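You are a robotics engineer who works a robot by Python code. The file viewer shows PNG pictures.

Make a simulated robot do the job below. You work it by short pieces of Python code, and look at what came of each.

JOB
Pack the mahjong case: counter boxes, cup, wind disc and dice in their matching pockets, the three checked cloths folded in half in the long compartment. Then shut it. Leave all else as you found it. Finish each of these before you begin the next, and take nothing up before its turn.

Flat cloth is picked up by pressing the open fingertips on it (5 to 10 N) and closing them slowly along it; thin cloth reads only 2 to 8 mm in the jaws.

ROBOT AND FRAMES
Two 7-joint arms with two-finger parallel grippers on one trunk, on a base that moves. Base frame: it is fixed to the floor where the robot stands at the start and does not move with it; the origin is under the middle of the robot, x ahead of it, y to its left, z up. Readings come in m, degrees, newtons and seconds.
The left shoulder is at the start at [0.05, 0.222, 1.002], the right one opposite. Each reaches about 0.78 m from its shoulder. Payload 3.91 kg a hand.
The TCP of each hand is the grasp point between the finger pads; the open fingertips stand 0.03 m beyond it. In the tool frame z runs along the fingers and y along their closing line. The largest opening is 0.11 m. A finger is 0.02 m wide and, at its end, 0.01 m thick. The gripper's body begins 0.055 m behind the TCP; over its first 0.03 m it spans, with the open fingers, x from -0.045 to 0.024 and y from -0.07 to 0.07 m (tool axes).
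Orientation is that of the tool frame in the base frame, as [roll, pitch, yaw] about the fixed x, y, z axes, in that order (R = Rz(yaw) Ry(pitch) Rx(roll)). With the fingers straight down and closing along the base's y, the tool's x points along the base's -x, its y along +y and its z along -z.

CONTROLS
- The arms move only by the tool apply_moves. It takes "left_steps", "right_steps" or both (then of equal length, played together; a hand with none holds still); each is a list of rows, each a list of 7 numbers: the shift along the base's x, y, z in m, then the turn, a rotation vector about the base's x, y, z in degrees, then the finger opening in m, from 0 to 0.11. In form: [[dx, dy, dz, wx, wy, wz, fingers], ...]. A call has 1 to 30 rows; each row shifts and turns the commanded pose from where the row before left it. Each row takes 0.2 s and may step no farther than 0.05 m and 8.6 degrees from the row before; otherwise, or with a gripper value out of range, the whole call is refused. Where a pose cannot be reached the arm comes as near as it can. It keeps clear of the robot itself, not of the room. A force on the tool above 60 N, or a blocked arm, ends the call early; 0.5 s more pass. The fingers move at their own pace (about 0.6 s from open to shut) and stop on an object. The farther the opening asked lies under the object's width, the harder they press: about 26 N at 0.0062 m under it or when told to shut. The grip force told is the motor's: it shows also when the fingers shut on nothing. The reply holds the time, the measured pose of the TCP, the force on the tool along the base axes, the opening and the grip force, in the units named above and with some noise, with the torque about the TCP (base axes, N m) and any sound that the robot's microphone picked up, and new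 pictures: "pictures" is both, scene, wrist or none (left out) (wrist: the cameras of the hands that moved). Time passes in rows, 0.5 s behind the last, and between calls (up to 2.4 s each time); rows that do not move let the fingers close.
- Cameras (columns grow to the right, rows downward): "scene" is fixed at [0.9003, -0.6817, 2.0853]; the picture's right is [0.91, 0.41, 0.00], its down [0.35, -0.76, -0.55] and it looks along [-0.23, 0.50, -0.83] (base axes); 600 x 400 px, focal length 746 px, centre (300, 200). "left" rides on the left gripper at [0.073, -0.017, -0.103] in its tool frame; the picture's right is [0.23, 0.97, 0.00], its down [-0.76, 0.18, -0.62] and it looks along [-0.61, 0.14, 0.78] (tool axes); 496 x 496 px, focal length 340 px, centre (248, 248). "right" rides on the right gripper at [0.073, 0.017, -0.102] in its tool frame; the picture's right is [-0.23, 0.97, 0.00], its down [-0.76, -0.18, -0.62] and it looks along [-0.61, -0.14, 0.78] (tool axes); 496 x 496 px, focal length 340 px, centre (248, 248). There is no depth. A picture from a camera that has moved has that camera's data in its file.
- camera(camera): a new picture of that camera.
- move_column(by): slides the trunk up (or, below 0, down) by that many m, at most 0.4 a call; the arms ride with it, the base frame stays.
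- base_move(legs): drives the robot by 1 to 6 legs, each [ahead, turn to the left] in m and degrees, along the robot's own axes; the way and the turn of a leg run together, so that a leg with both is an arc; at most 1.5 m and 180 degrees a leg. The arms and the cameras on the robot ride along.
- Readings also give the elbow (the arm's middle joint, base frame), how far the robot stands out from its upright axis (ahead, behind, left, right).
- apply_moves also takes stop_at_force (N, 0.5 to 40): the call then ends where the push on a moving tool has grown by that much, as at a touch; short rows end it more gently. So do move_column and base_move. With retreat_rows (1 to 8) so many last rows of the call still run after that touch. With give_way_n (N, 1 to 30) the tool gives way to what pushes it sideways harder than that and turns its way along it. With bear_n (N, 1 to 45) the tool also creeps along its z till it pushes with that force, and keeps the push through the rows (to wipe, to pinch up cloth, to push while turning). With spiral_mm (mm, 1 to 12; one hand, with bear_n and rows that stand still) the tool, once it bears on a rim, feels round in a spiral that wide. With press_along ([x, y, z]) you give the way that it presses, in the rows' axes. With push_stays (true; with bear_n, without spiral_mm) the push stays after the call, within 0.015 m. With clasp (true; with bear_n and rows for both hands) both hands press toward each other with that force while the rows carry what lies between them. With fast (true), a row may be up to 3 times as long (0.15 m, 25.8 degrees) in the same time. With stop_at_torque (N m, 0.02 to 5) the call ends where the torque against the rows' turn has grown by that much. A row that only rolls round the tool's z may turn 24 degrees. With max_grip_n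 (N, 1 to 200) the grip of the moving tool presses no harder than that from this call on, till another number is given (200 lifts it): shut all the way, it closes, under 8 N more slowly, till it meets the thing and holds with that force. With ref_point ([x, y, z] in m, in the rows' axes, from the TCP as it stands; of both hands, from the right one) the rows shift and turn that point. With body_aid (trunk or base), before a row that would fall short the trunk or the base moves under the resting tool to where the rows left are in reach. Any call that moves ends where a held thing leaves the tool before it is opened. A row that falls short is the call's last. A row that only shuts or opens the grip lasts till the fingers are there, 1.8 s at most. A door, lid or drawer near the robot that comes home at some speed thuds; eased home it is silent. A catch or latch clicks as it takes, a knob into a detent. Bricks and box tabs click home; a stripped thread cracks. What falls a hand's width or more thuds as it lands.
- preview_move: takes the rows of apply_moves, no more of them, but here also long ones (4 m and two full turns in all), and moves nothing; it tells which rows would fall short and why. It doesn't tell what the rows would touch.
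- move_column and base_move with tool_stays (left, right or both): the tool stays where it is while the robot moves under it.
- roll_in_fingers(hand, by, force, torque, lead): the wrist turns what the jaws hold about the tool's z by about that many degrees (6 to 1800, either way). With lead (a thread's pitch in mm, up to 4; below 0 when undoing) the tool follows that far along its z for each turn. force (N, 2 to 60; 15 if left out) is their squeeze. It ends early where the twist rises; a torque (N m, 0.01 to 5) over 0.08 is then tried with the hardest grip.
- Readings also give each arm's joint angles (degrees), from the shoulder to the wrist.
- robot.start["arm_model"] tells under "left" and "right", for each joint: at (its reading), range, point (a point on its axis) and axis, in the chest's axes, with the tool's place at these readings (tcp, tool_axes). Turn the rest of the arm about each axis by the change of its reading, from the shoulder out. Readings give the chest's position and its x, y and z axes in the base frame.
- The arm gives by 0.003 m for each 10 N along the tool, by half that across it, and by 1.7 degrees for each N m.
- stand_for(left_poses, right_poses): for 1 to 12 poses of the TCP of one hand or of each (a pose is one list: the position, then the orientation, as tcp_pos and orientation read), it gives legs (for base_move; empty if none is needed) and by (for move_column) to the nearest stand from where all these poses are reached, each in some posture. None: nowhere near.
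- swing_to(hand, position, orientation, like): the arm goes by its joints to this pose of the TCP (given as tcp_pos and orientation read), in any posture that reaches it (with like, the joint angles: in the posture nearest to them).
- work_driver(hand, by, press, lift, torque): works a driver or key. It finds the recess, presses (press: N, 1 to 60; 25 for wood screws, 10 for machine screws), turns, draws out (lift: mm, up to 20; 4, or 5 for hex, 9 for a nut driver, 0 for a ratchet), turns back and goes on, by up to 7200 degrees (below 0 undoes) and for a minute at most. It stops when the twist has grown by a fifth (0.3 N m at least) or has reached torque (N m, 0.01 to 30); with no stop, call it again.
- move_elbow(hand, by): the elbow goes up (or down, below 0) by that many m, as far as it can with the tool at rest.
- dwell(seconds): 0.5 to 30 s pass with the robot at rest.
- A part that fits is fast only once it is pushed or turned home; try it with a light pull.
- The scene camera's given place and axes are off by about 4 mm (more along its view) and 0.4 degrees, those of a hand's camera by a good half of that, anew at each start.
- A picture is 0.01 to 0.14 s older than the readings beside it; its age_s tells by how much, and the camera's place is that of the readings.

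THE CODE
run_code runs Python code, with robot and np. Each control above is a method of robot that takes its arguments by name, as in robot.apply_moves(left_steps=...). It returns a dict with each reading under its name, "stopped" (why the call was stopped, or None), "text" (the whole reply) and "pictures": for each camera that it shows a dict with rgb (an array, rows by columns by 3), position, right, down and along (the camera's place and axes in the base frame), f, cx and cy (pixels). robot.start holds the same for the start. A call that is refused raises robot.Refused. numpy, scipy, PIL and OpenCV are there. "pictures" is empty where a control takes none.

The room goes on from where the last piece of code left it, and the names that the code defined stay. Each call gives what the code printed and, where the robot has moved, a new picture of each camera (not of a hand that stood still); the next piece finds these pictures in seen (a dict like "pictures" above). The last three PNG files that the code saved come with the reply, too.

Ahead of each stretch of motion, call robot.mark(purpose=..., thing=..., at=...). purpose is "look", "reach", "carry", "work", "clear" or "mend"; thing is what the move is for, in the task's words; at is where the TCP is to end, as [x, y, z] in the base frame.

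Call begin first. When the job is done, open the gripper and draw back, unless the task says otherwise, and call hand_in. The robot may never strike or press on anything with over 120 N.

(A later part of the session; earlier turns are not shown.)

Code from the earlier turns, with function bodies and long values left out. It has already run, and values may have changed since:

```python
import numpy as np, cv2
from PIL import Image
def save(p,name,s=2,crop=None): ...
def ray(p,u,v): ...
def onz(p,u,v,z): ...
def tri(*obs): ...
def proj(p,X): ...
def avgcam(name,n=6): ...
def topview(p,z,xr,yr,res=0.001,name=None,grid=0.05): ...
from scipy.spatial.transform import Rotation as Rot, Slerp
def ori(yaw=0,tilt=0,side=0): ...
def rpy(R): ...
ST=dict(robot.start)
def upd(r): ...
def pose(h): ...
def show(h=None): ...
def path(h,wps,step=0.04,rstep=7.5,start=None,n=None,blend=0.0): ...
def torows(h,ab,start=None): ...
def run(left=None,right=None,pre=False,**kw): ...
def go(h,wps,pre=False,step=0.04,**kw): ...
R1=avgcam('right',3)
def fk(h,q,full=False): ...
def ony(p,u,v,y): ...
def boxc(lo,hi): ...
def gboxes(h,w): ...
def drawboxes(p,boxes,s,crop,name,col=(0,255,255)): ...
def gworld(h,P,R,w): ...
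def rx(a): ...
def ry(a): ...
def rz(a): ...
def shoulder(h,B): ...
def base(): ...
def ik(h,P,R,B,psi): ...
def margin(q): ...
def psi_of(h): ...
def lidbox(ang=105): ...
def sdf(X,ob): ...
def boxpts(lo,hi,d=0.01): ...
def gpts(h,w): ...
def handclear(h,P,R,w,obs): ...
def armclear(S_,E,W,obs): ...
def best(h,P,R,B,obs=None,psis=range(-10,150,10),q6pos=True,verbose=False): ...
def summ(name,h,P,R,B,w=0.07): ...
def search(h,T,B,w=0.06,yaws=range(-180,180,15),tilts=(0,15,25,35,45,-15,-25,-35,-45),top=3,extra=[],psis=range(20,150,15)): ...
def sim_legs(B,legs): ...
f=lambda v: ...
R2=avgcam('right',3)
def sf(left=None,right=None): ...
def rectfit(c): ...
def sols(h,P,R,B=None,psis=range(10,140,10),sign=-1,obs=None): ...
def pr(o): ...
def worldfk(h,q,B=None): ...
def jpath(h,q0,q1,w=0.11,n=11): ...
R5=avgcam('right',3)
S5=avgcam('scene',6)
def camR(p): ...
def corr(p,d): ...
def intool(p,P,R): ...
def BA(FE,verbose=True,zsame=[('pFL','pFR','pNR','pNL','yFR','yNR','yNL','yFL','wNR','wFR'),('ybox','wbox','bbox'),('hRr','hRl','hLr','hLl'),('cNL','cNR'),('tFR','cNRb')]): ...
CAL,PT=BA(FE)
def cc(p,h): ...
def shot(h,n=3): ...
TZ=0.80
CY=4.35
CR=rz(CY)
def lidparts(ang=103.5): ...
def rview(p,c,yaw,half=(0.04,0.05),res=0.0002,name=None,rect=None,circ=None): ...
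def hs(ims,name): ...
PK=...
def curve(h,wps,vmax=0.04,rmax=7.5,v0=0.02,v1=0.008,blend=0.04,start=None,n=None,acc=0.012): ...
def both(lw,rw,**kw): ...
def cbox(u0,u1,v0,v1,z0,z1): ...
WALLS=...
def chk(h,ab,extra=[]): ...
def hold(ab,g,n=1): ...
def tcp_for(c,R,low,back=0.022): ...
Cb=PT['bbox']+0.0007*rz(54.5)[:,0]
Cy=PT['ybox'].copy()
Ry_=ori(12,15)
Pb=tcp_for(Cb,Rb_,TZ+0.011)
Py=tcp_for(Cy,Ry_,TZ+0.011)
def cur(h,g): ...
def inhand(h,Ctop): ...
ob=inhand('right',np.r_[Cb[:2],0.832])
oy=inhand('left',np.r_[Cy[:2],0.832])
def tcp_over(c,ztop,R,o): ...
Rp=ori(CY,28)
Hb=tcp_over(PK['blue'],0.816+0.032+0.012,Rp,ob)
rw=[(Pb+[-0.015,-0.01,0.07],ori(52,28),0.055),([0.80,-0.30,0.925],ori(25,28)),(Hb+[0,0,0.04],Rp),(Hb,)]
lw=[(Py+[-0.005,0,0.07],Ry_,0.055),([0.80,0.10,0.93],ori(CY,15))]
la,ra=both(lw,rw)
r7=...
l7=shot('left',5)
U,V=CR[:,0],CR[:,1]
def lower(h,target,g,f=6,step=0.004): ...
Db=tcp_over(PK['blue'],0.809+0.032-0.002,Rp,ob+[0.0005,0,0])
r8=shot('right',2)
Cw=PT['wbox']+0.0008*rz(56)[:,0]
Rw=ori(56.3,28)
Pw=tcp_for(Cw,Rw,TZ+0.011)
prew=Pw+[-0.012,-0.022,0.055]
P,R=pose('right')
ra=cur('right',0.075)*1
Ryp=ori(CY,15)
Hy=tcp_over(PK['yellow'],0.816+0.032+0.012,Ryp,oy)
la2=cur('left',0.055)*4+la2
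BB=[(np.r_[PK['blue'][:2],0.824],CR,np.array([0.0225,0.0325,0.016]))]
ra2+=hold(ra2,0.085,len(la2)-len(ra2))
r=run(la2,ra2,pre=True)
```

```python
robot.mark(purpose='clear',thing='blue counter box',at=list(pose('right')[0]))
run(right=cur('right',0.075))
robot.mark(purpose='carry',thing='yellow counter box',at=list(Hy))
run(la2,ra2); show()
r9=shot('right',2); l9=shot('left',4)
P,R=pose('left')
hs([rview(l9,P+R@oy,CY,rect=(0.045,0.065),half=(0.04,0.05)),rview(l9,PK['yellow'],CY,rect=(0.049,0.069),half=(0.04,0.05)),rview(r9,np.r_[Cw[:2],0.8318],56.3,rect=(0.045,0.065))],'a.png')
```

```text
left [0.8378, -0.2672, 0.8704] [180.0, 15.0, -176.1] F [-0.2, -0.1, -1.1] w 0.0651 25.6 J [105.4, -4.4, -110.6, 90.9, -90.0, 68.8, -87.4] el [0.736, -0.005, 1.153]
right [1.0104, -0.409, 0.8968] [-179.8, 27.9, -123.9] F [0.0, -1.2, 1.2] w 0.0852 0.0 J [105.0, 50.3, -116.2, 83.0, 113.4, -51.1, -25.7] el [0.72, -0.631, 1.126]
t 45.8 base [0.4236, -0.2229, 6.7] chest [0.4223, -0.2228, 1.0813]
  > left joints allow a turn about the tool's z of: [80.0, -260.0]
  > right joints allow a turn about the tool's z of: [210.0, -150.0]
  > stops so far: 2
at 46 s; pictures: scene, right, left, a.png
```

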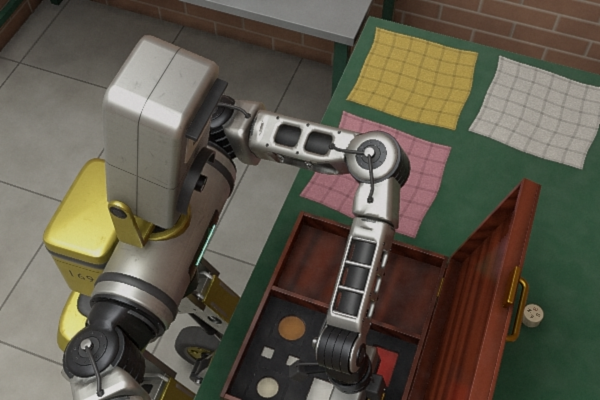

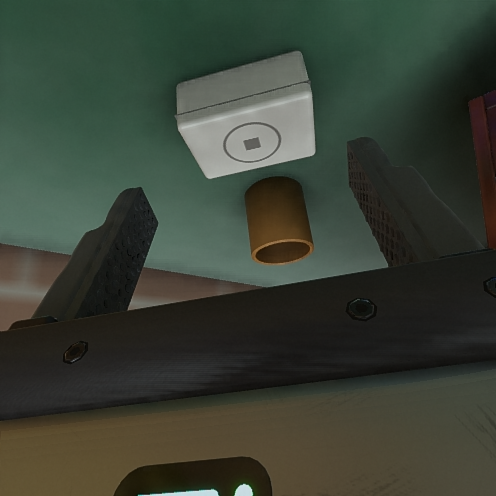

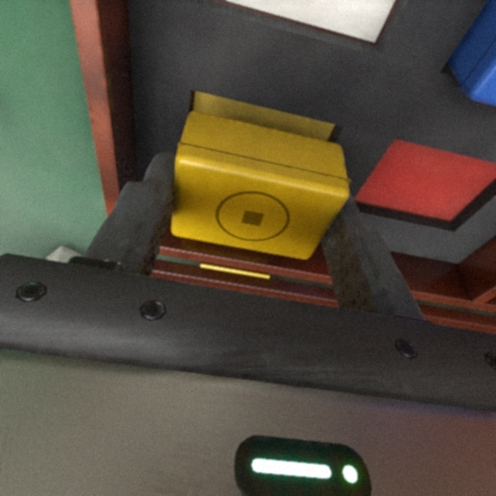

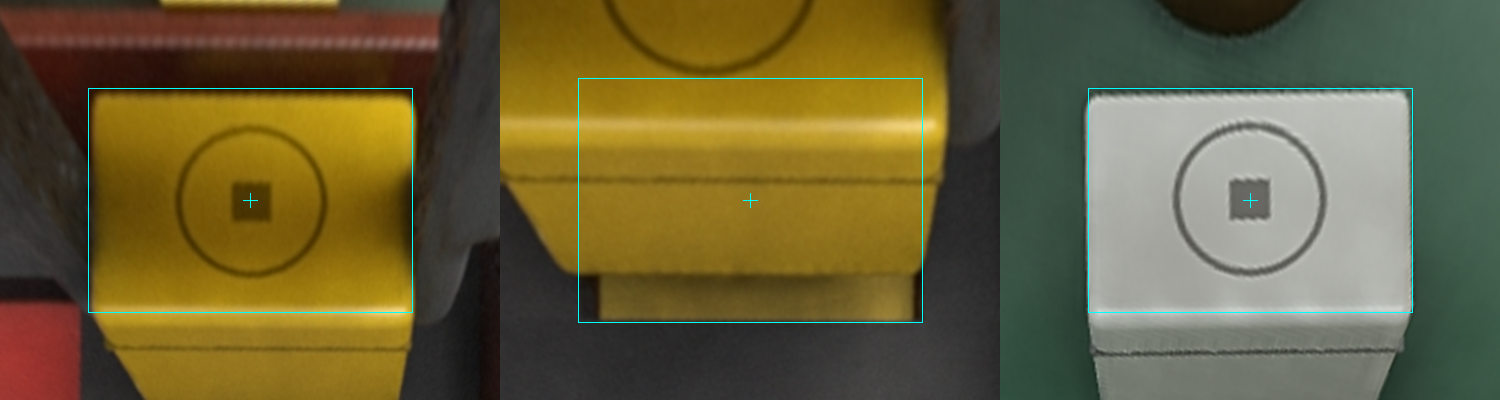

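```python
Dy=tcp_over(PK['yellow']+0.0004*U,0.8385,Ryp,oy)
robot.mark(purpose='carry',thing='yellow counter box',at=list(Dy))
lower('left',Dy,0.055)
P,R=pose('left'); print('box top',P+R@oy)
# options for the red box
Cr=np.array([0.968,0.072,0.832])
for yaw,t in [(-88,25),(-88,35),(92,-25),(92,-35),(-60,30),(2,0),(182,0)]:
    R=ori(yaw,t); P=tcp_for(Cr+[0,0.003,0],R,TZ+0.011)
    print(yaw,t,'hand %.3f'%handclear('left',P,R,0.078 if abs(yaw) in(88,92) else 0.06,lidparts()+WALLS),'d %.3f'%np.linalg.norm(P-0.19*R[:,2]-shoulder('left',base())))
    pr(sols('left',P,R,sign=1,psis=[50,70,90,110])); pr(sols('left',P,R,sign=-1,psis=[50,70,90,110]))
```

```text
left [0.8398, -0.2664, 0.8505] [180.0, 15.0, -176.1] F [-0.7, -1.2, 3.8] w 0.0651 26.2 J [103.2, -4.9, -112.4, 90.0, -92.0, 67.1, -86.8] el [0.739, -0.007, 1.141]
t 47.3 base [0.4236, -0.2229, 6.7] chest [0.4221, -0.2227, 1.0814]
  > left joints allow a turn about the tool's z of: [80.0, -260.0]
  > stops so far: 2
box top [ 0.8456 -0.266   0.8399]
-88 25 hand 0.001 d 0.546
   50 12 0.045 [ 100.   29. -135.   51.  -28.   67.   85.] [0.695 0.167 1.116]
   70 35 0.046 [  92.   34. -112.   51.  -49.   72.   92.] [0.685 0.183 1.084]
   90 35 0.046 [ 82.  35. -88.  51. -68.  80.  97.] [0.679 0.188 1.047]
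   110 27 0.046 [ 72.  34. -65.  51. -86.  88.  99.] [0.677 0.181 1.011]
   50 12 0.045 [ 100.   29. -135.   51.  152.  -67.  -95.] [0.695 0.167 1.116]
   70 33 0.046 [  92.   34. -112.   51.  131.  -72.  -88.] [0.685 0.183 1.084]
   90 35 0.046 [ 82.  35. -88.  51. 112. -80. -83.] [0.679 0.188 1.047]
   110 27 0.046 [ 72.  34. -65.  51.  94. -88. -81.] [0.677 0.181 1.011]
-88 35 hand 0.006 d 0.558
   50 13 0.073 [  96.   30. -134.   44.  -18.   72.   77.] [0.694 0.171 1.097]
   70 36 0.076 [  89.   34. -111.   44.  -38.   75.   84.] [0.685 0.184 1.069]
   90 34 0.076 [ 80.  35. -87.  44. -58.  81.  89.] [0.678 0.188 1.038]
   110 27 0.075 [ 71.  33. -64.  44. -77.  88.  92.] [0.676 0.181 1.007]
   50 2 0.073 [  96.   30. -134.   44.  162.  -72. -103.] [0.694 0.171 1.097]
   70 22 0.076 [  89.   34. -111.   44.  142.  -75.  -96.] [0.685 0.184 1.069]
   90 34 0.076 [ 80.  35. -87.  44. 122. -81. -91.] [0.678 0.188 1.038]
   110 27 0.075 [ 71.  33. -64.  44. 103. -88. -88.] [0.676 0.181 1.007]
92 -25 hand 0.001 d 0.546
   50 12 0.045 [ 100.   29. -135.   51.  -28.   67.  -95.] [0.695 0.167 1.116]
   70 35 0.046 [  92.   34. -112.   51.  -49.   72.  -88.] [0.685 0.183 1.084]
   90 35 0.046 [ 82.  35. -88.  51. -68.  80. -83.] [0.679 0.188 1.047]
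   110 27 0.046 [ 72.  34. -65.  51. -86.  88. -81.] [0.677 0.181 1.011]
   50 12 0.045 [ 100.   29. -135.   51.  152.  -67.   85.] [0.695 0.167 1.116]
   70 33 0.046 [  92.   34. -112.   51.  131.  -72.   92.] [0.685 0.183 1.084]
   90 35 0.046 [ 82.  35. -88.  51. 112. -80.  97.] [0.679 0.188 1.047]
   110 27 0.046 [ 72.  34. -65.  51.  94. -88.  99.] [0.677 0.181 1.011]
92 -35 hand 0.006 d 0.558
   50 13 0.073 [  96.   30. -134.   44.  -18.   72. -103.] [0.694 0.171 1.097]
   70 36 0.076 [  89.   34. -111.   44.  -38.   75.  -96.] [0.685 0.184 1.069]
   90 34 0.076 [ 80.  35. -87.  44. -58.  81. -91.] [0.678 0.188 1.038]
   110 27 0.075 [ 71.  33. -64.  44. -77.  88. -88.] [0.676 0.181 1.007]
   50 2 0.073 [  96.   30. -134.   44.  162.  -72.   77.] [0.694 0.171 1.097]
   70 22 0.076 [  89.   34. -111.   44.  142.  -75.   84.] [0.685 0.184 1.069]
   90 34 0.076 [ 80.  35. -87.  44. 122. -81.  89.] [0.678 0.188 1.038]
   110 27 0.075 [ 71.  33. -64.  44. 103. -88.  92.] [0.676 0.181 1.007]
-60 30 hand -0.011 d 0.501
   50 7 0.05 [ 108.   38. -140.   71.  -28.   44.  112.] [0.662 0.202 1.14 ]
   70 32 0.05 [  96.   45. -115.   71.  -53.   52.  124.] [0.646 0.225 1.095]
   90 42 0.05 [ 80.  47. -87.  71. -72.  62. 130.] [0.636 0.231 1.043]
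   110 40 0.05 [ 64.  44. -60.  71. -89.  74. 132.] [0.632 0.22  0.991]
   50 7 0.05 [ 108.   38. -140.   71.  152.  -44.  -68.] [0.662 0.202 1.14 ]
   70 32 0.05 [  96.   45. -115.   71.  127.  -52.  -56.] [0.646 0.225 1.095]
   90 53 0.05 [ 80.  47. -87.  71. 108. -62. -50.] [0.636 0.231 1.043]
   110 41 0.05 [ 64.  44. -60.  71.  91. -74. -48.] [0.632 0.22  0.991]
2 0 hand -0.030 d 0.528
   50 11 -0.039 [ 104.   23. -134.   60.  -57.   66. -161.] [0.707 0.138 1.138]
   70 16 -0.037 [  95.   28. -113.   60.  -75.   75. -156.] [0.701 0.16  1.099]
   90 17 -0.036 [  84.   30.  -90.   60.  -93.   85. -155.] [0.695 0.167 1.056]
   110 15 -0.037 [  73.   28.  -67.   60. -110.   95. -157.] [0.692 0.159 1.012]
   50 13 -0.039 [ 104.   23. -134.   60.  123.  -66.   19.] [0.707 0.138 1.138]
   70 34 -0.037 [  95.   28. -113.   60.  105.  -75.   24.] [0.701 0.16  1.099]
   90 30 -0.036 [ 84.  30. -90.  60.  87. -85.  25.] [0.695 0.167 1.056]
   110 20 -0.037 [ 73.  28. -67.  60.  70. -95.  23.] [0.692 0.159 1.012]
182 0 hand -0.030 d 0.528
   50 13 -0.039 [ 104.   23. -134.   60.  -57.   66.   19.] [0.707 0.138 1.138]
   70 34 -0.037 [  95.   28. -113.   60.  -75.   75.   24.] [0.701 0.16  1.099]
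   90 30 -0.036 [ 84.  30. -90.  60. -93.  85.  25.] [0.695 0.167 1.056]
   110 20 -0.037 [  73.   28.  -67.   60. -110.   95.   23.] [0.692 0.159 1.012]
   50 11 -0.039 [ 104.   23. -134.   60.  123.  -66. -161.] [0.707 0.138 1.138]
   70 16 -0.037 [  95.   28. -113.   60.  105.  -75. -156.] [0.701 0.16  1.099]
   90 17 -0.036 [  84.   30.  -90.   60.   87.  -85. -155.] [0.695 0.167 1.056]
   110 15 -0.037 [  73.   28.  -67.   60.   70.  -95. -157.] [0.692 0.159 1.012]
at 47 s; pictures: scene, left
```

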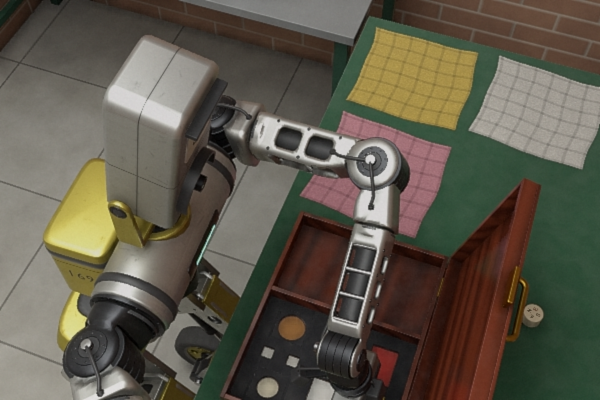

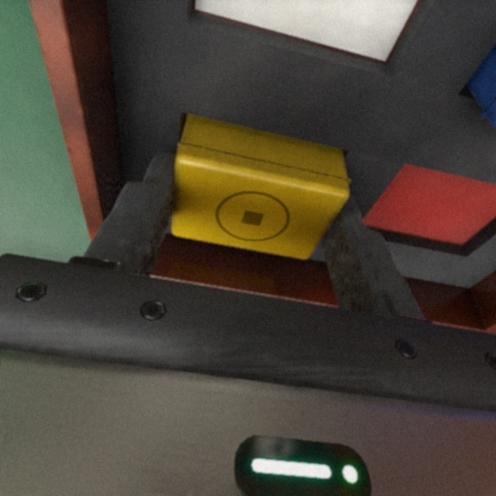

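```python
robot.mark(purpose='reach',thing='white counter box',at=list(Pw))
P,R=pose('left')
ra=curve('right',[(Pw+[-0.002,-0.004,0.025],Rw,0.085),(Pw,)],vmax=0.03,v0=0.012)
la=[(P+[0,0,0.0005],R,0.075)]*3+curve('left',[(P+[-0.004,0,0.035],R,0.075)],start=(P,R,0.075),v0=0.012,v1=0.025)
print(len(la),len(ra))
Rr=ori(92,-35); Pr=tcp_for(Cr+[0,0.006,0],Rr,TZ+0.011); prer=Pr+[0.004,0.06,0.06]
la+=curve('left',[(P+[-0.015,0.01,0.085],R,0.078),([0.785,-0.05,0.945],ori(35,0)),([0.80,0.19,0.94],ori(75,-25)),([0.95,0.19,0.92],Rr),(prer,)],start=la[-1],v0=0.03,vmax=0.048,rmax=8.3)
ra+=hold(ra,0.055,4)
ow_=None
chk('left',la,BB); chk('right',ra)
r=run(la,ra,pre=True)
print(np.round([np.degrees(np.linalg.norm(Rot.from_matrix(a[1]@b[1].T).as_rotvec())) for a,b in zip(la[1:],la[:-1])],1))
```

```text
5 4
left 22 rows; lid 0.044 at 13, walls 0.009 at 0
right 8 rows; lid 0.029 at 3, walls 0.064 at 3
22 rows: every row is in reach
[0.  0.  0.  0.  0.  4.9 7.8 7.8 7.8 7.9 8.3 8.3 8.3 8.3 8.3 7.1 6.2 6.1 3.8 0.  0. ]
at 47 s; pictures: scene
```

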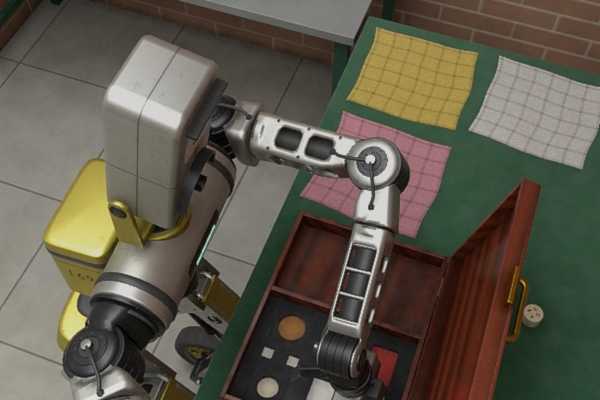

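```python
ra=curve('right',[(Pw+[-0.002,-0.004,0.025],Rw,0.085),(Pw,)],vmax=0.03,v0=0.012)
ra+=hold(ra,0.085,1); ra+=hold(ra,0.055,4)
ow=Rw.T@(np.r_[Cw[:2],0.832]-Pw); ow[1]=0
Hw=tcp_over(PK['white'],0.860,Rp,ow)
ra+=curve('right',[(Pw+[-0.012,-0.03,0.07],Rw,0.055),([0.90,-0.45,0.925],ori(45,28)),([0.78,-0.35,0.925],ori(15,28)),(Hw+[0,0,0.04],Rp),(Hw,)],start=ra[-1],v0=0.012,vmax=0.045)
BB.append((np.r_[PK['yellow'][:2],0.824],CR,np.array([0.0225,0.0325,0.016])))
chk('right',ra,BB)
r=run(la,ra,pre=True)
if 'every row' in r['text']:
    robot.mark(purpose='carry',thing='white counter box',at=list(Hw))
    run(la,ra); show()
    r10=shot('right',2); l10=shot('left',5); save(l10,'l.png',3,(0,0,496,330))
    P,R=pose('right')
    hs([rview(r10,P+R@ow,CY,rect=(0.045,0.065)),rview(r10,PK['white'],CY,rect=(0.049,0.069)),rview(l10,Cr,92,rect=(0.045,0.065),half=(0.04,0.08))],'a.png')
```

```text
right 23 rows; lid 0.029 at 3, walls 0.018 at 22
23 rows: right hand would fall short: row 19 (row 19: joint 4 at its end (1 is at the shoulder); short by 0.025 m and 5.0 degrees; another posture of the arm reaches the last pose; with body_aid the robot looks for a place from which the rows are in reach)
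at 47 s; pictures: scene
```

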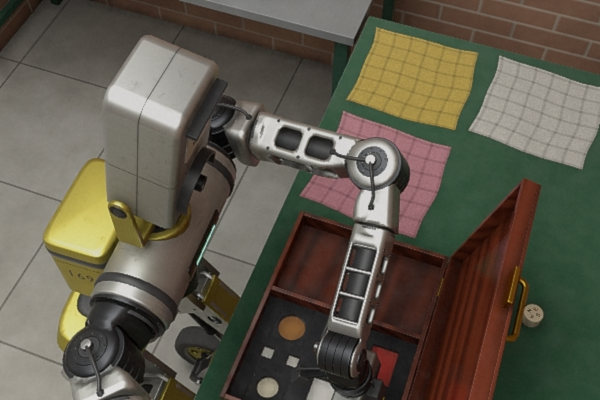

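```python
ra=ra[:9]
ra+=curve('right',[(Pw+[-0.012,-0.03,0.07],Rw,0.055),([0.90,-0.44,0.92],ori(45,28)),([0.815,-0.33,0.915],ori(12,28)),(Hw+[0.003,0,0.035],Rp),(Hw,)],start=ra[-1],v0=0.012,vmax=0.045)
chk('right',ra,BB)
r=run(la,ra,pre=True)
if 'every row' in r['text']:
    robot.mark(purpose='carry',thing='white counter box',at=list(Hw))
    run(la,ra); show()
    r10=shot('right',2); l10=shot('left',5); save(l10,'l.png',3,(0,0,496,330))
    P,R=pose('right')
    hs([rview(r10,P+R@ow,CY,rect=(0.045,0.065)),rview(r10,PK['white'],CY,rect=(0.049,0.069)),rview(l10,Cr,92,rect=(0.045,0.065),half=(0.04,0.08))],'a.png')
```

```text
right 23 rows; lid 0.029 at 3, walls 0.018 at 22
23 rows: every row is in reach
left [0.9707, 0.15, 0.8999] [179.7, -35.3, -88.0] F [-0.8, 1.1, -1.1] w 0.0783 0.1 J [90.7, 30.6, -106.9, 23.5, -40.2, 92.7, -103.8] el [0.695, 0.169, 1.08]
right [0.7546, -0.2736, 0.8702] [179.7, 28.2, -175.6] F [-1.0, -2.2, -0.1] w 0.0654 26.0 J [108.3, 25.6, -117.6, 141.0, 59.4, -78.6, 122.8] el [0.774, -0.519, 1.16]
t 52.7 base [0.4236, -0.2229, 6.7] chest [0.4223, -0.2228, 1.0824]
  > left joints allow a turn about the tool's z of: [70.0, -280.0]
  > right joints allow a turn about the tool's z of: [70.0, -330.0]
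  > stops so far: 2
at 53 s; pictures: scene, right, left, l.png, a.png
```

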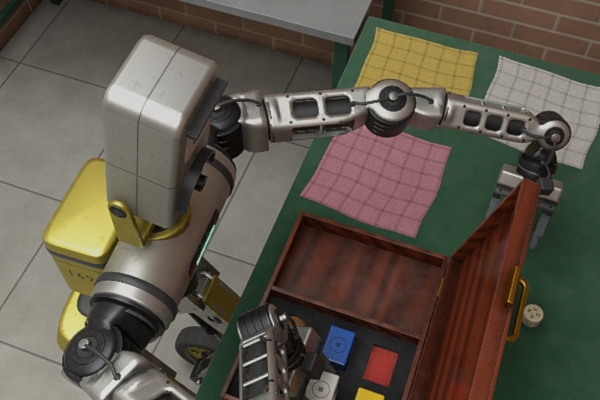

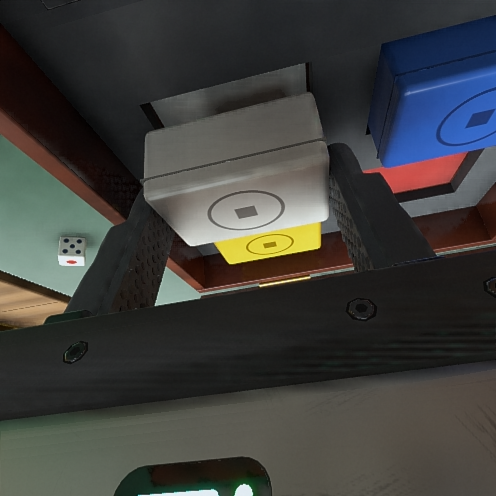

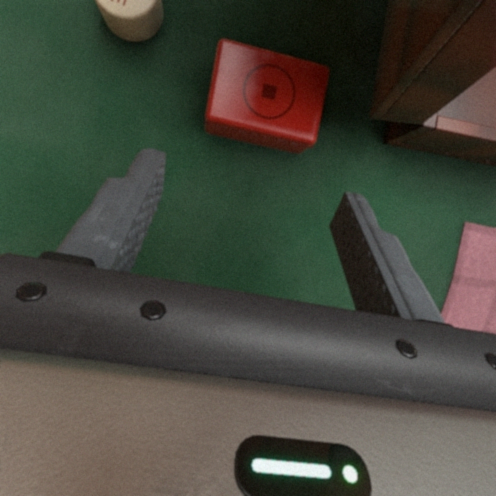

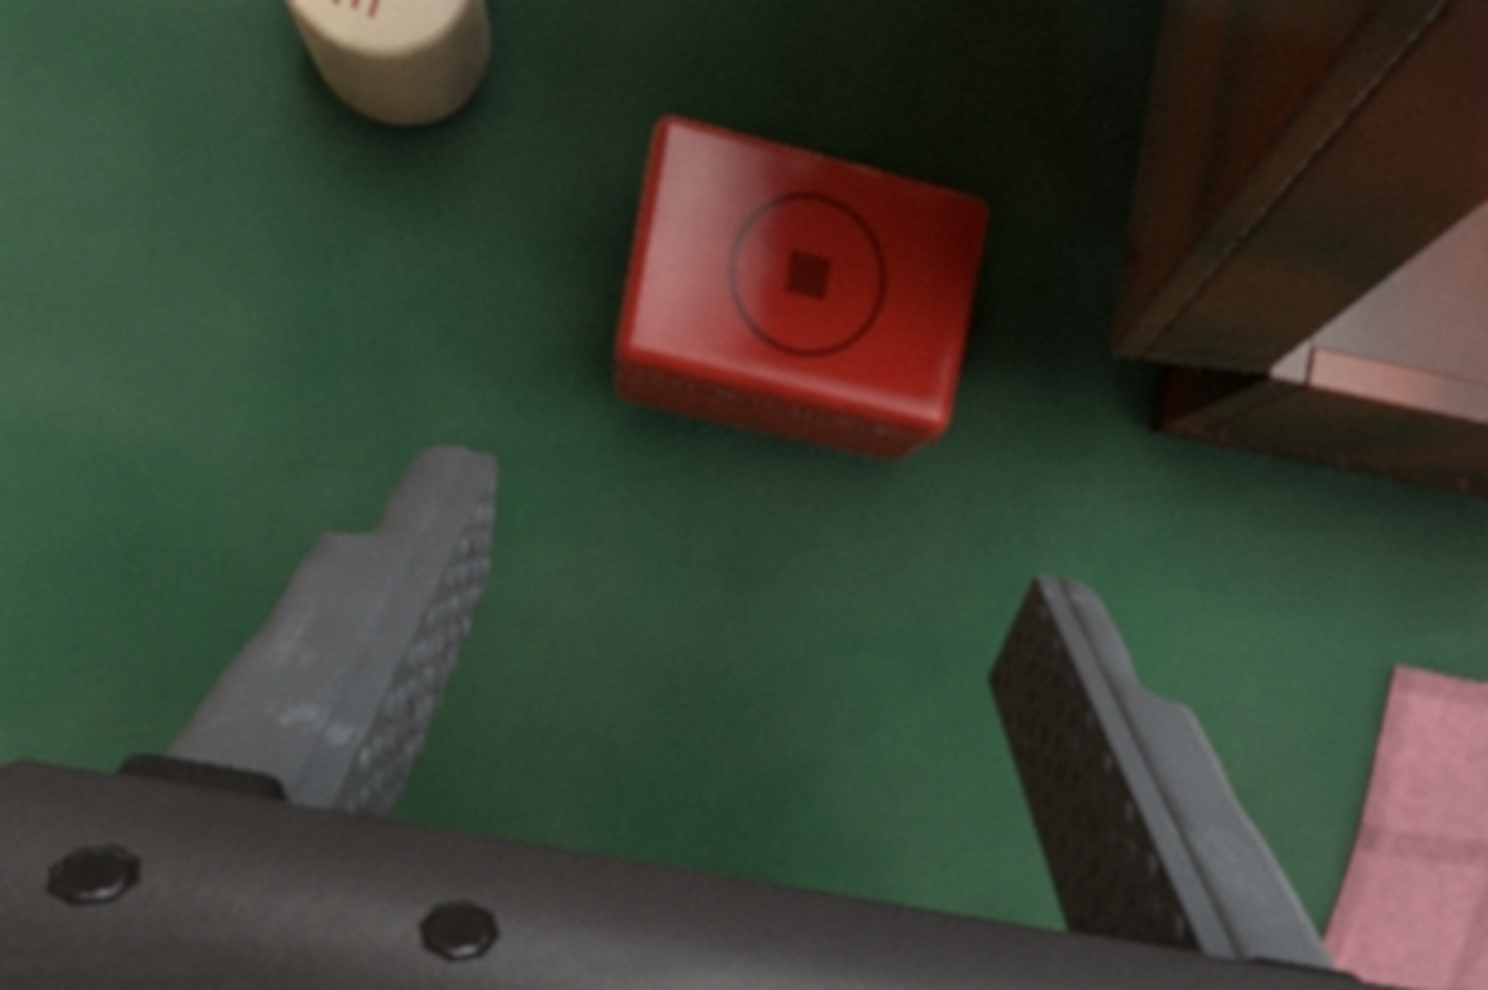

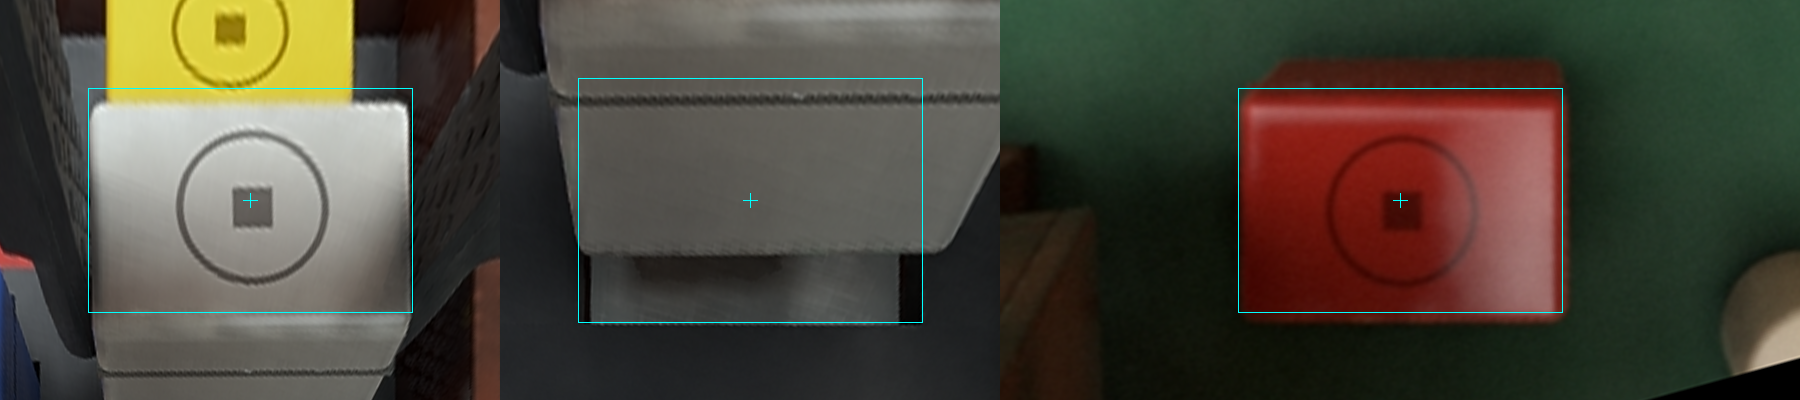

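```python
Dw=tcp_over(PK['white']+0.001*U+0.0005*V,0.8385,Rp,ow)
robot.mark(purpose='carry',thing='white counter box',at=list(Dw))
lower('right',Dw,0.055)
P,R=pose('right'); print('box top',P+R@ow)
Cr=onz(l10,808/3,275/3,0.8318); print(Cr,'lid corner',onz(l10,1112/3,355/3,0.837),'case corner',onz(l10,1153/3,430/3,0.80))
# cup and disc
print('cup rim',tri((cc(R2,'right'),282,66.5),(cc(R5,'right'),660/3,656/3),(r9,282,250.5)))
print('disc',onz(cc(S5,'scene'),400+668/5,130+918/5,0.825))
hs([rview(cc(R5,'right'),[1.083,-0.297,0.85],0,circ=0.045),rview(r9,[1.083,-0.297,0.85],0,circ=0.045),rview(cc(R2,'right'),[1.083,-0.297,0.85],0,circ=0.045)],'a.png')
Pr=tcp_for(Cr+[0,0.006,0],Rr,TZ+0.011)
la=curve('left',[(Pr+[0.001,0.012,0.025],Rr,0.078),(Pr,)],vmax=0.03,v0=0.012); chk('left',la); r=run(la,pre=True)
```

```text
STOPPED stopped in row 6 (right hand): the force on the tool changed by as much as was asked; the commanded pose now lies on the row's line, as far along as the tool got
right [0.7553, -0.2733, 0.8504] [179.8, 28.1, -175.5] F [-1.1, -1.3, 1.9] w 0.0654 26.6 J [105.1, 24.7, -119.9, 139.8, 55.1, -78.5, 123.9] el [0.779, -0.515, 1.145]
t 54.7 base [0.4236, -0.2229, 6.7] chest [0.4223, -0.2228, 1.0824]
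  > right joints allow a turn about the tool's z of: [80.0, -330.0]
  > stops so far: 2
  > stopped in row 6 (right hand): the force on the tool changed by as much as was asked; the commanded pose now lies on the row's line, as far along as the tool got
box top [ 0.7656 -0.2724  0.8402]
[0.9685 0.0697 0.8318] lid corner [0.9082 0.0705 0.837 ] case corner [0.8785 0.0687 0.8   ]
cup rim (array([ 1.0804, -0.2965,  0.8547]), [0.0004, 0.0009, 0.0007])
disc [1.059  0.0318 0.825 ]
left 5 rows; lid 0.006 at 4, walls 0.033 at 4
5 rows: every row is in reach
at 55 s; pictures: scene, right, a.png
```

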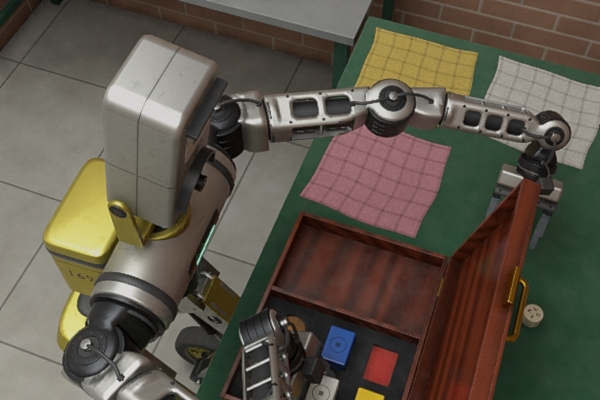

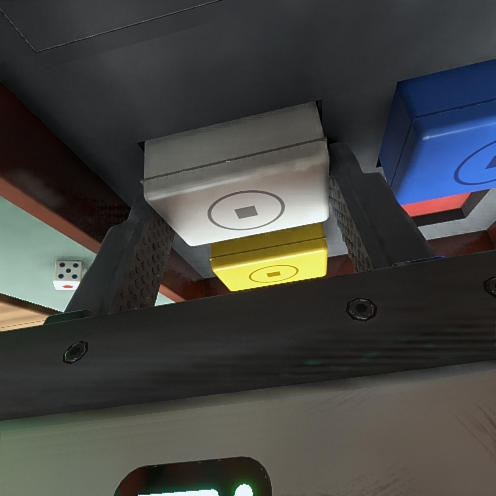

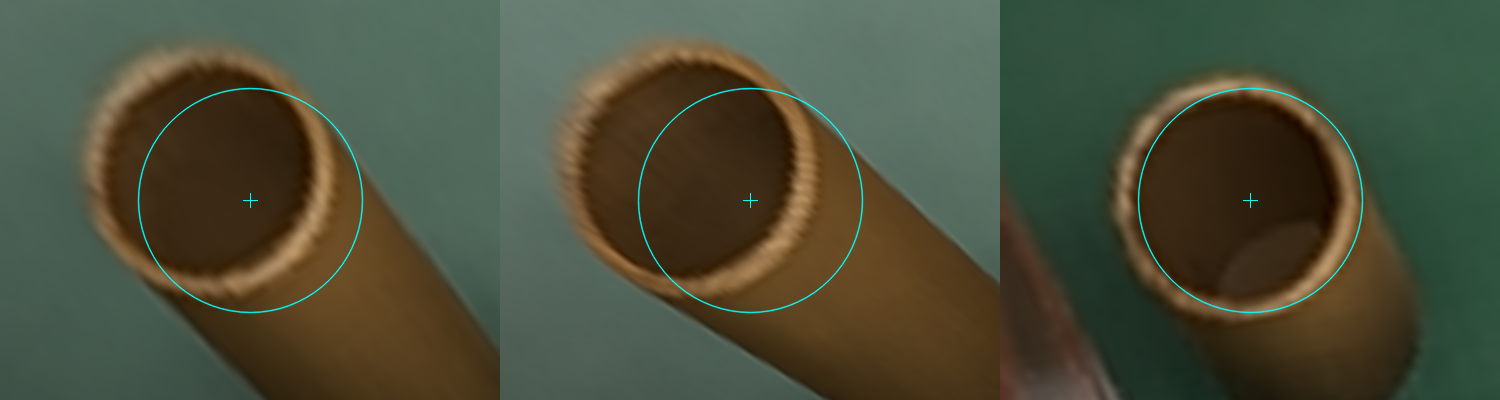

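```python
def parts(h,P,R,w,obs):
    return [round(float(min(sdf(boxpts(np.array(l),np.array(u))@R.T+P,o).min() for o in obs)),3) for l,u in gboxes(h,w)]
Pr=tcp_for(Cr+[0,0.007,0],Rr,TZ+0.011); print(parts('left',Pr,Rr,0.077,lidparts()))
Cc=np.array([1.0804,-0.2965,0.855])
for yaw,t in [(60,30),(70,30),(80,30),(70,25),(70,35)]:
    R=ori(yaw,t); P=tcp_for(Cc,R,TZ+0.022,back=0.015)
    print(yaw,t,P,'hand %.3f'%handclear('right',P,R,0.068,lidparts()),'d %.3f'%np.linalg.norm(P-0.19*R[:,2]-shoulder('right',base())),[(a,b,c) for a,b,c,_,_ in sols('right',P,R,psis=[60,80,100])])
PK['cup']=np.array([0.6635,-0.1745,0.816]); PK['disc']=np.array([0.6725,-0.294,0.816]); PK['d1']=np.array([0.6437,-0.2358,0.816]); PK['d2']=np.array([0.6915,-0.2322,0.816])
rows=[np.hstack([rview(p,PK[k],CY,res=0.0002,half=(0.032,0.035),**kw) for k,kw in (('cup',dict(circ=0.051)),('disc',dict(circ=0.039)),('d1',dict(rect=(0.021,0.021))),('d2',dict(rect=(0.021,0.021))))]) for p in (cc(R1,'right'),cc(S5,'scene'),r7)]
Image.fromarray(np.vstack(rows)).save('b.png')
for yaw in (80,100,120):
    R=ori(yaw,30); P=tcp_for(PK['cup'],R,0.808+0.022,back=0.015); print(yaw,handclear('right',P,R,0.06,WALLS+BB)); pr(sols('right',P,R,psis=[50,70,90]))
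R=ori(184.35,-35); P=tcp_for(PK['red'],R,0.819); print('red place',handclear('left',P,R,0.075,lidparts()),handclear('left',P,R,0.075,WALLS+BB)); pr(sols('left',P,R,sign=1,psis=[40,60,80,100]))
```

```text
[0.008, 0.092, 0.007, 0.089, 0.025, 0.067, 0.043, 0.016]
60 30 [ 1.0767 -0.303   0.853 ] hand 0.018 d 0.536 [(60, 24, 0.035), (80, 46, 0.036), (100, 51, 0.036)]
70 30 [ 1.0778 -0.3035  0.853 ] hand 0.028 d 0.552 [(60, 23, 0.046), (80, 45, 0.047), (100, 48, 0.047)]
80 30 [ 1.0791 -0.3039  0.853 ] hand 0.034 d 0.569 [(60, 18, 0.051), (80, 39, 0.052), (100, 43, 0.052)]
70 25 [ 1.0782 -0.3025  0.8534] hand 0.028 d 0.558 [(60, 25, 0.033), (80, 45, 0.035), (100, 45, 0.035)]
70 35 [ 1.0775 -0.3046  0.8523] hand 0.027 d 0.547 [(60, 18, 0.058), (80, 41, 0.059), (100, 51, 0.059)]
80 0.01374188291615523
   50 18 0.184 [ 120.   12. -129.  143.   43.  -35.   81.] [ 0.764 -0.454  1.219]
   70 30 0.184 [ 104.   22. -117.  143.   52.  -49.   61.] [ 0.785 -0.501  1.14 ]
   90 46 0.184 [  84.   28. -101.  143.   54.  -64.   48.] [ 0.781 -0.529  1.051]
100 0.012948791581183346
   50 16 0.184 [ 120.   16. -131.  137.   65.  -21.   38.] [ 0.762 -0.475  1.217]
   70 30 0.184 [ 104.   26. -117.  137.   71.  -39.   24.] [ 0.78  -0.522  1.14 ]
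   90 48 0.184 [ 84.  32. -99. 137.  70. -57.  15.] [ 0.775 -0.547  1.051]
120 0.011479303086758364
   50 16 0.184 [ 120.   16. -131.  130.  112.  -20.  -26.] [ 0.764 -0.477  1.214]
   70 31 0.175 [ 103.   26. -116.  130.   96.  -38.  -17.] [ 0.78  -0.521  1.138]
   90 50 0.17 [ 84.  31. -97. 130.  88. -56. -17.] [ 0.776 -0.544  1.052]
red place 0.04971050066124348 0.006165192649706574
   40 15 0.163 [ 120.   -2. -132.  118. -119.   55.  129.] [0.711 0.009 1.221]
   60 26 0.163 [ 107.    8. -121.  118. -124.   70.  119.] [0.73  0.062 1.159]
   80 31 0.146 [  91.   15. -107.  118. -131.   84.  108.] [0.731 0.095 1.082]
   100 19 0.143 [  74.   18.  -91.  118. -141.   96.   95.] [0.715 0.106 1.001]
at 55 s; pictures: b.png
```

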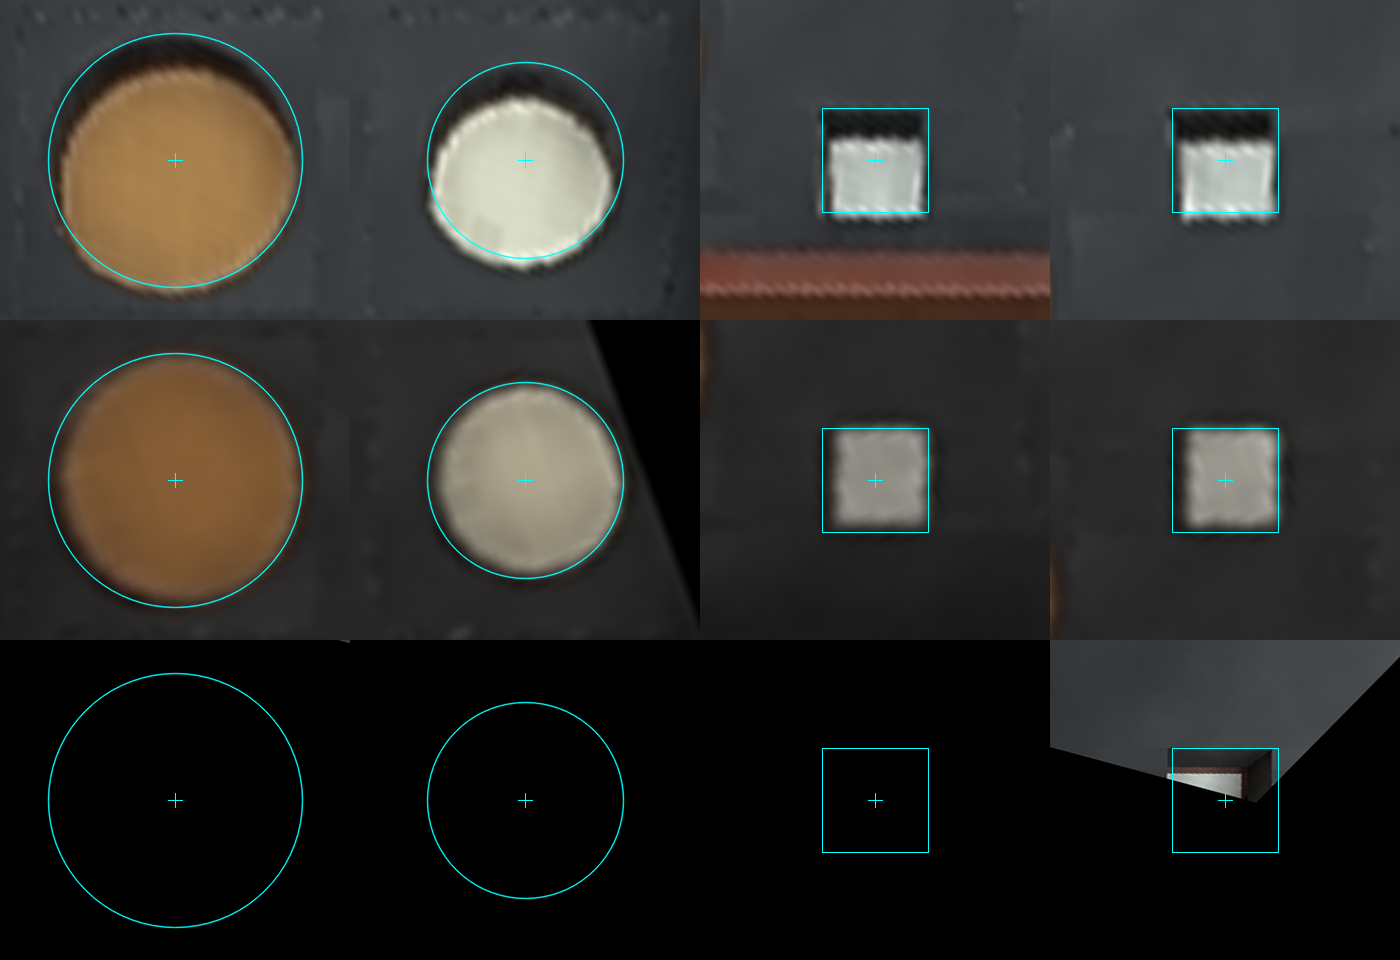

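```python
PK['d1']=PK['d1']+0.001*V; PK['d2']=PK['d2']+0.0012*V; PK['cup']=PK['cup']+0.0005*V; PK['disc']=PK['disc']+0.0005*V
BB.append((np.r_[PK['white'][:2],0.824],CR,np.array([0.0225,0.0325,0.016])))
P,R=pose('right')
Rc=ori(68,30); Pc=tcp_for(Cc,Rc,TZ+0.022,back=0.015); prec=Pc+[-0.022,-0.055,0.05]
ra=[(P,R,0.075)]*3+curve('right',[(P+[0.003,0,0.055],R,0.075),([0.82,-0.34,0.92],ori(15,28),0.07),([0.90,-0.45,0.925],ori(50,29)),([1.0,-0.43,0.915],Rc),(prec,)],start=(P,R,0.075),v0=0.012,vmax=0.045)
la=curve('left',[(Pr+[0.001,0.012,0.025],Rr,0.077),(Pr,)],vmax=0.02,v0=0.012,v1=0.005)
chk('right',ra,BB); r=run(la,ra,pre=True)
if 'every row' in r['text']:
    robot.mark(purpose='reach',thing='red counter box',at=list(Pr))
    run(la,ra); show()
    r11=shot('right',2); l11=shot('left',4)
    hs([rview(l11,Cr,92,rect=(0.045,0.065),half=(0.04,0.07)),rview(r11,Cc,68,circ=0.047)],'a.png')
```

```text
right 18 rows; lid 0.024 at 17, walls 0.005 at 0
18 rows: every row is in reach
left [0.9683, 0.0896, 0.8414] [-179.8, -35.0, -88.4] F [-0.8, -0.1, -0.4] w 0.0783 0.1 J [87.0, 34.2, -106.5, 42.8, -42.1, 76.8, -96.2] el [0.684, 0.183, 1.063]
right [1.0559, -0.3579, 0.9024] [-179.9, 29.8, -112.2] F [-1.0, -2.2, 1.5] w 0.0702 0.0 J [98.5, 36.4, -110.2, 61.9, 124.6, -57.5, -45.9] el [0.763, -0.57, 1.113]
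t 58.6 base [0.4236, -0.2229, 6.7] chest [0.4224, -0.2228, 1.0826]
  > left joints allow a turn about the tool's z of: [80.0, -280.0]
  > right joints allow a turn about the tool's z of: [230.0, -130.0]
  > stops so far: 2
at 59 s; pictures: scene, right, left, a.png
```

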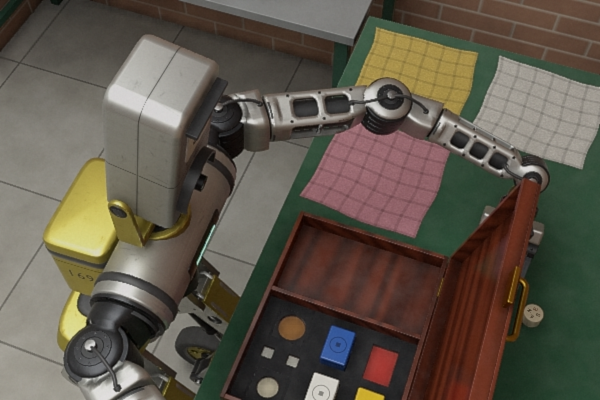

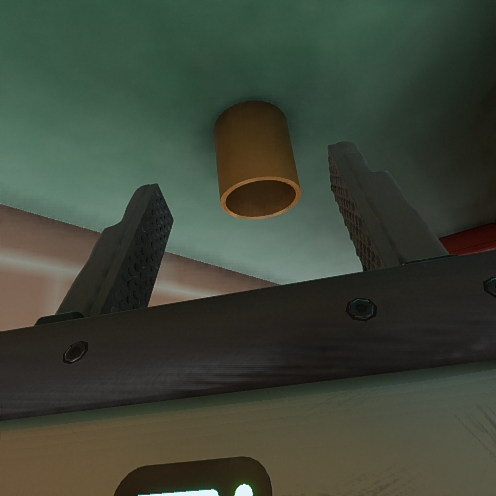

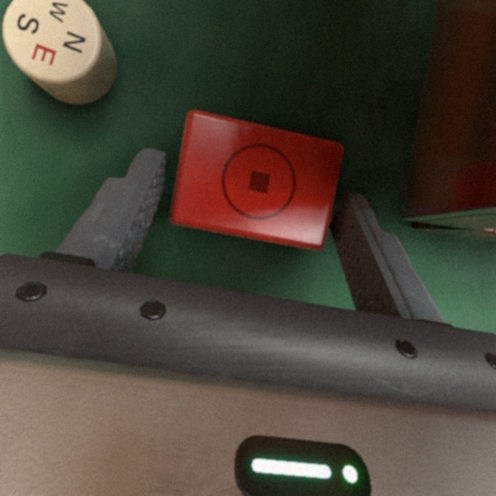

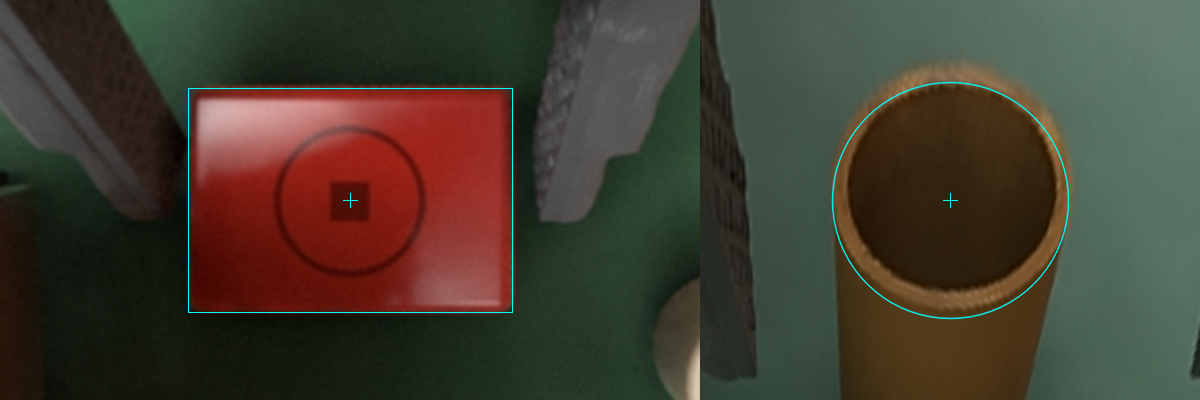

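```python
run(left=cur('left',0.055)); show('left')
orr=inhand('left',np.r_[Cr[:2],0.832]); print(orr)
Rrp=ori(184.35+0.0,-35); Hr=tcp_over(PK['red'],0.860,Rrp,orr); P,R=pose('left')
la=curve('left',[(P+[0.002,0.025,0.025],Rr,0.055),([0.945,0.19,0.90],ori(100,-35)),([0.80,0.16,0.92],ori(150,-35)),([0.80,-0.06,0.925],Rrp),(Hr+[0,0,0.045],),(Hr,)],v0=0.012,vmax=0.045)
chk('left',la,BB); r=run(la,pre=True)
if 'every row' in r['text'] and ST['left_grip_width']>0.06:
    robot.mark(purpose='carry',thing='red counter box',at=list(Hr))
    run(la); show('left')
    l12=shot('left',4); P,R=pose('left')
    hs([rview(l12,P+R@orr,CY,rect=(0.045,0.065),half=(0.05,0.06)),rview(l12,PK['red'],CY,rect=(0.049,0.069),half=(0.05,0.06)),rview(l12,PK['yellow']+[0,0,0.024],CY,rect=(0.045,0.065),half=(0.05,0.06))],'a.png')
```

```text
left [0.9682, 0.0894, 0.8413] [-179.8, -35.0, -88.4] F [-1.0, 0.6, -0.4] w 0.0651 25.5 J [87.0, 34.2, -106.5, 42.8, -42.1, 76.8, -96.2] el [0.684, 0.183, 1.063]
t 59.2 base [0.4236, -0.2229, 6.7] chest [0.4223, -0.2228, 1.0826]
  > left joints allow a turn about the tool's z of: [80.0, -280.0]
  > stops so far: 2
[0.0108 0.     0.0189]
left 21 rows; lid 0.019 at 0, walls 0.018 at 20
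21 rows: every row is in reach
left [0.8174, -0.1748, 0.8695] [179.9, -35.1, 4.6] F [0.5, -1.1, -2.5] w 0.0651 26.0 J [100.0, 13.2, -110.5, 120.2, -125.1, 80.5, 112.6] el [0.73, 0.086, 1.126]
t 63.8 base [0.4236, -0.2229, 6.7] chest [0.4223, -0.2228, 1.0821]
  > left joints allow a turn about the tool's z of: [250.0, -100.0]
  > stops so far: 2
at 64 s; pictures: scene, left, a.png
```

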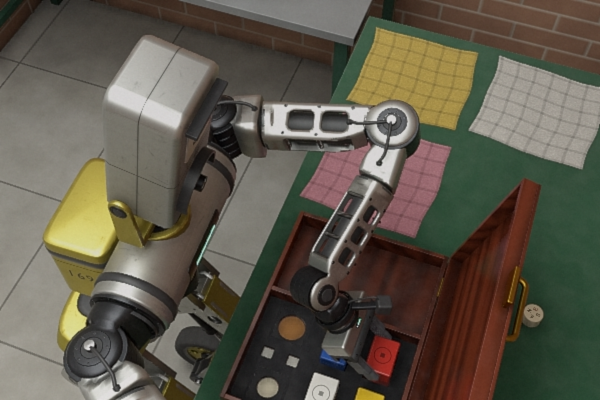

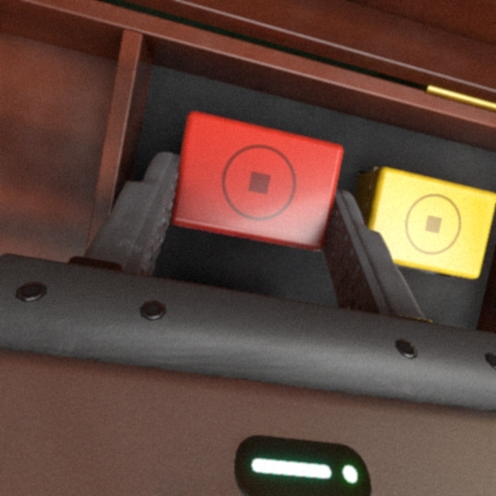

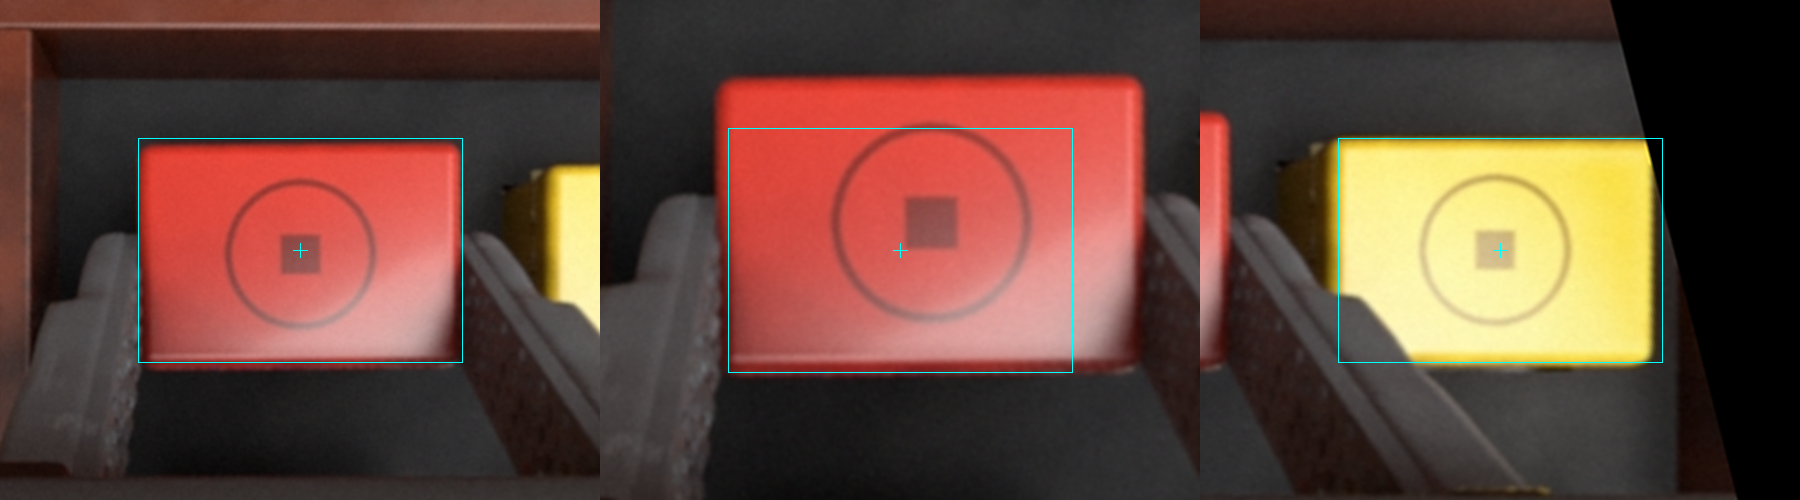

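```python
Dr=tcp_over(PK['red']+0.0009*U+0.0004*V,0.8385,Rrp,orr)
robot.mark(purpose='carry',thing='red counter box',at=list(Dr))
lower('left',Dr,0.055)
P,R=pose('left'); print('box top',P+R@orr)
print('cup',tri((cc(R2,'right'),282,66.5),(cc(R5,'right'),660/3,656/3),(r9,282,250.5),(r11,260.3,197.2)))
print('disc',tri((cc(S5,'scene'),400+668/5,130+918/5),(l11,50.5,26.5)))
hs([rview(l11,[1.059,0.03,0.826],0,circ=0.035),rview(cc(S5,'scene'),[1.059,0.03,0.826],0,circ=0.035),rview(l10,[1.059,0.03,0.826],0,circ=0.035)],'a.png')
```

```text
left [0.8182, -0.1738, 0.8496] [-180.0, -35.2, 4.7] F [1.1, -1.4, 2.6] w 0.0651 25.9 J [97.5, 12.6, -112.6, 119.1, -128.5, 80.0, 113.8] el [0.732, 0.084, 1.113]
t 65.3 base [0.4236, -0.2229, 6.7] chest [0.4221, -0.2228, 1.0822]
  > left joints allow a turn about the tool's z of: [210.0, -100.0]
  > stops so far: 2
box top [ 0.8378 -0.1722  0.8404]
cup (array([ 1.0805, -0.2965,  0.8546]), [0.0004, 0.001, 0.0006, 0.0001])
disc (array([1.0584, 0.0308, 0.8264]), [0.0004, 0.0004])
at 65 s; pictures: scene, left, a.png
```

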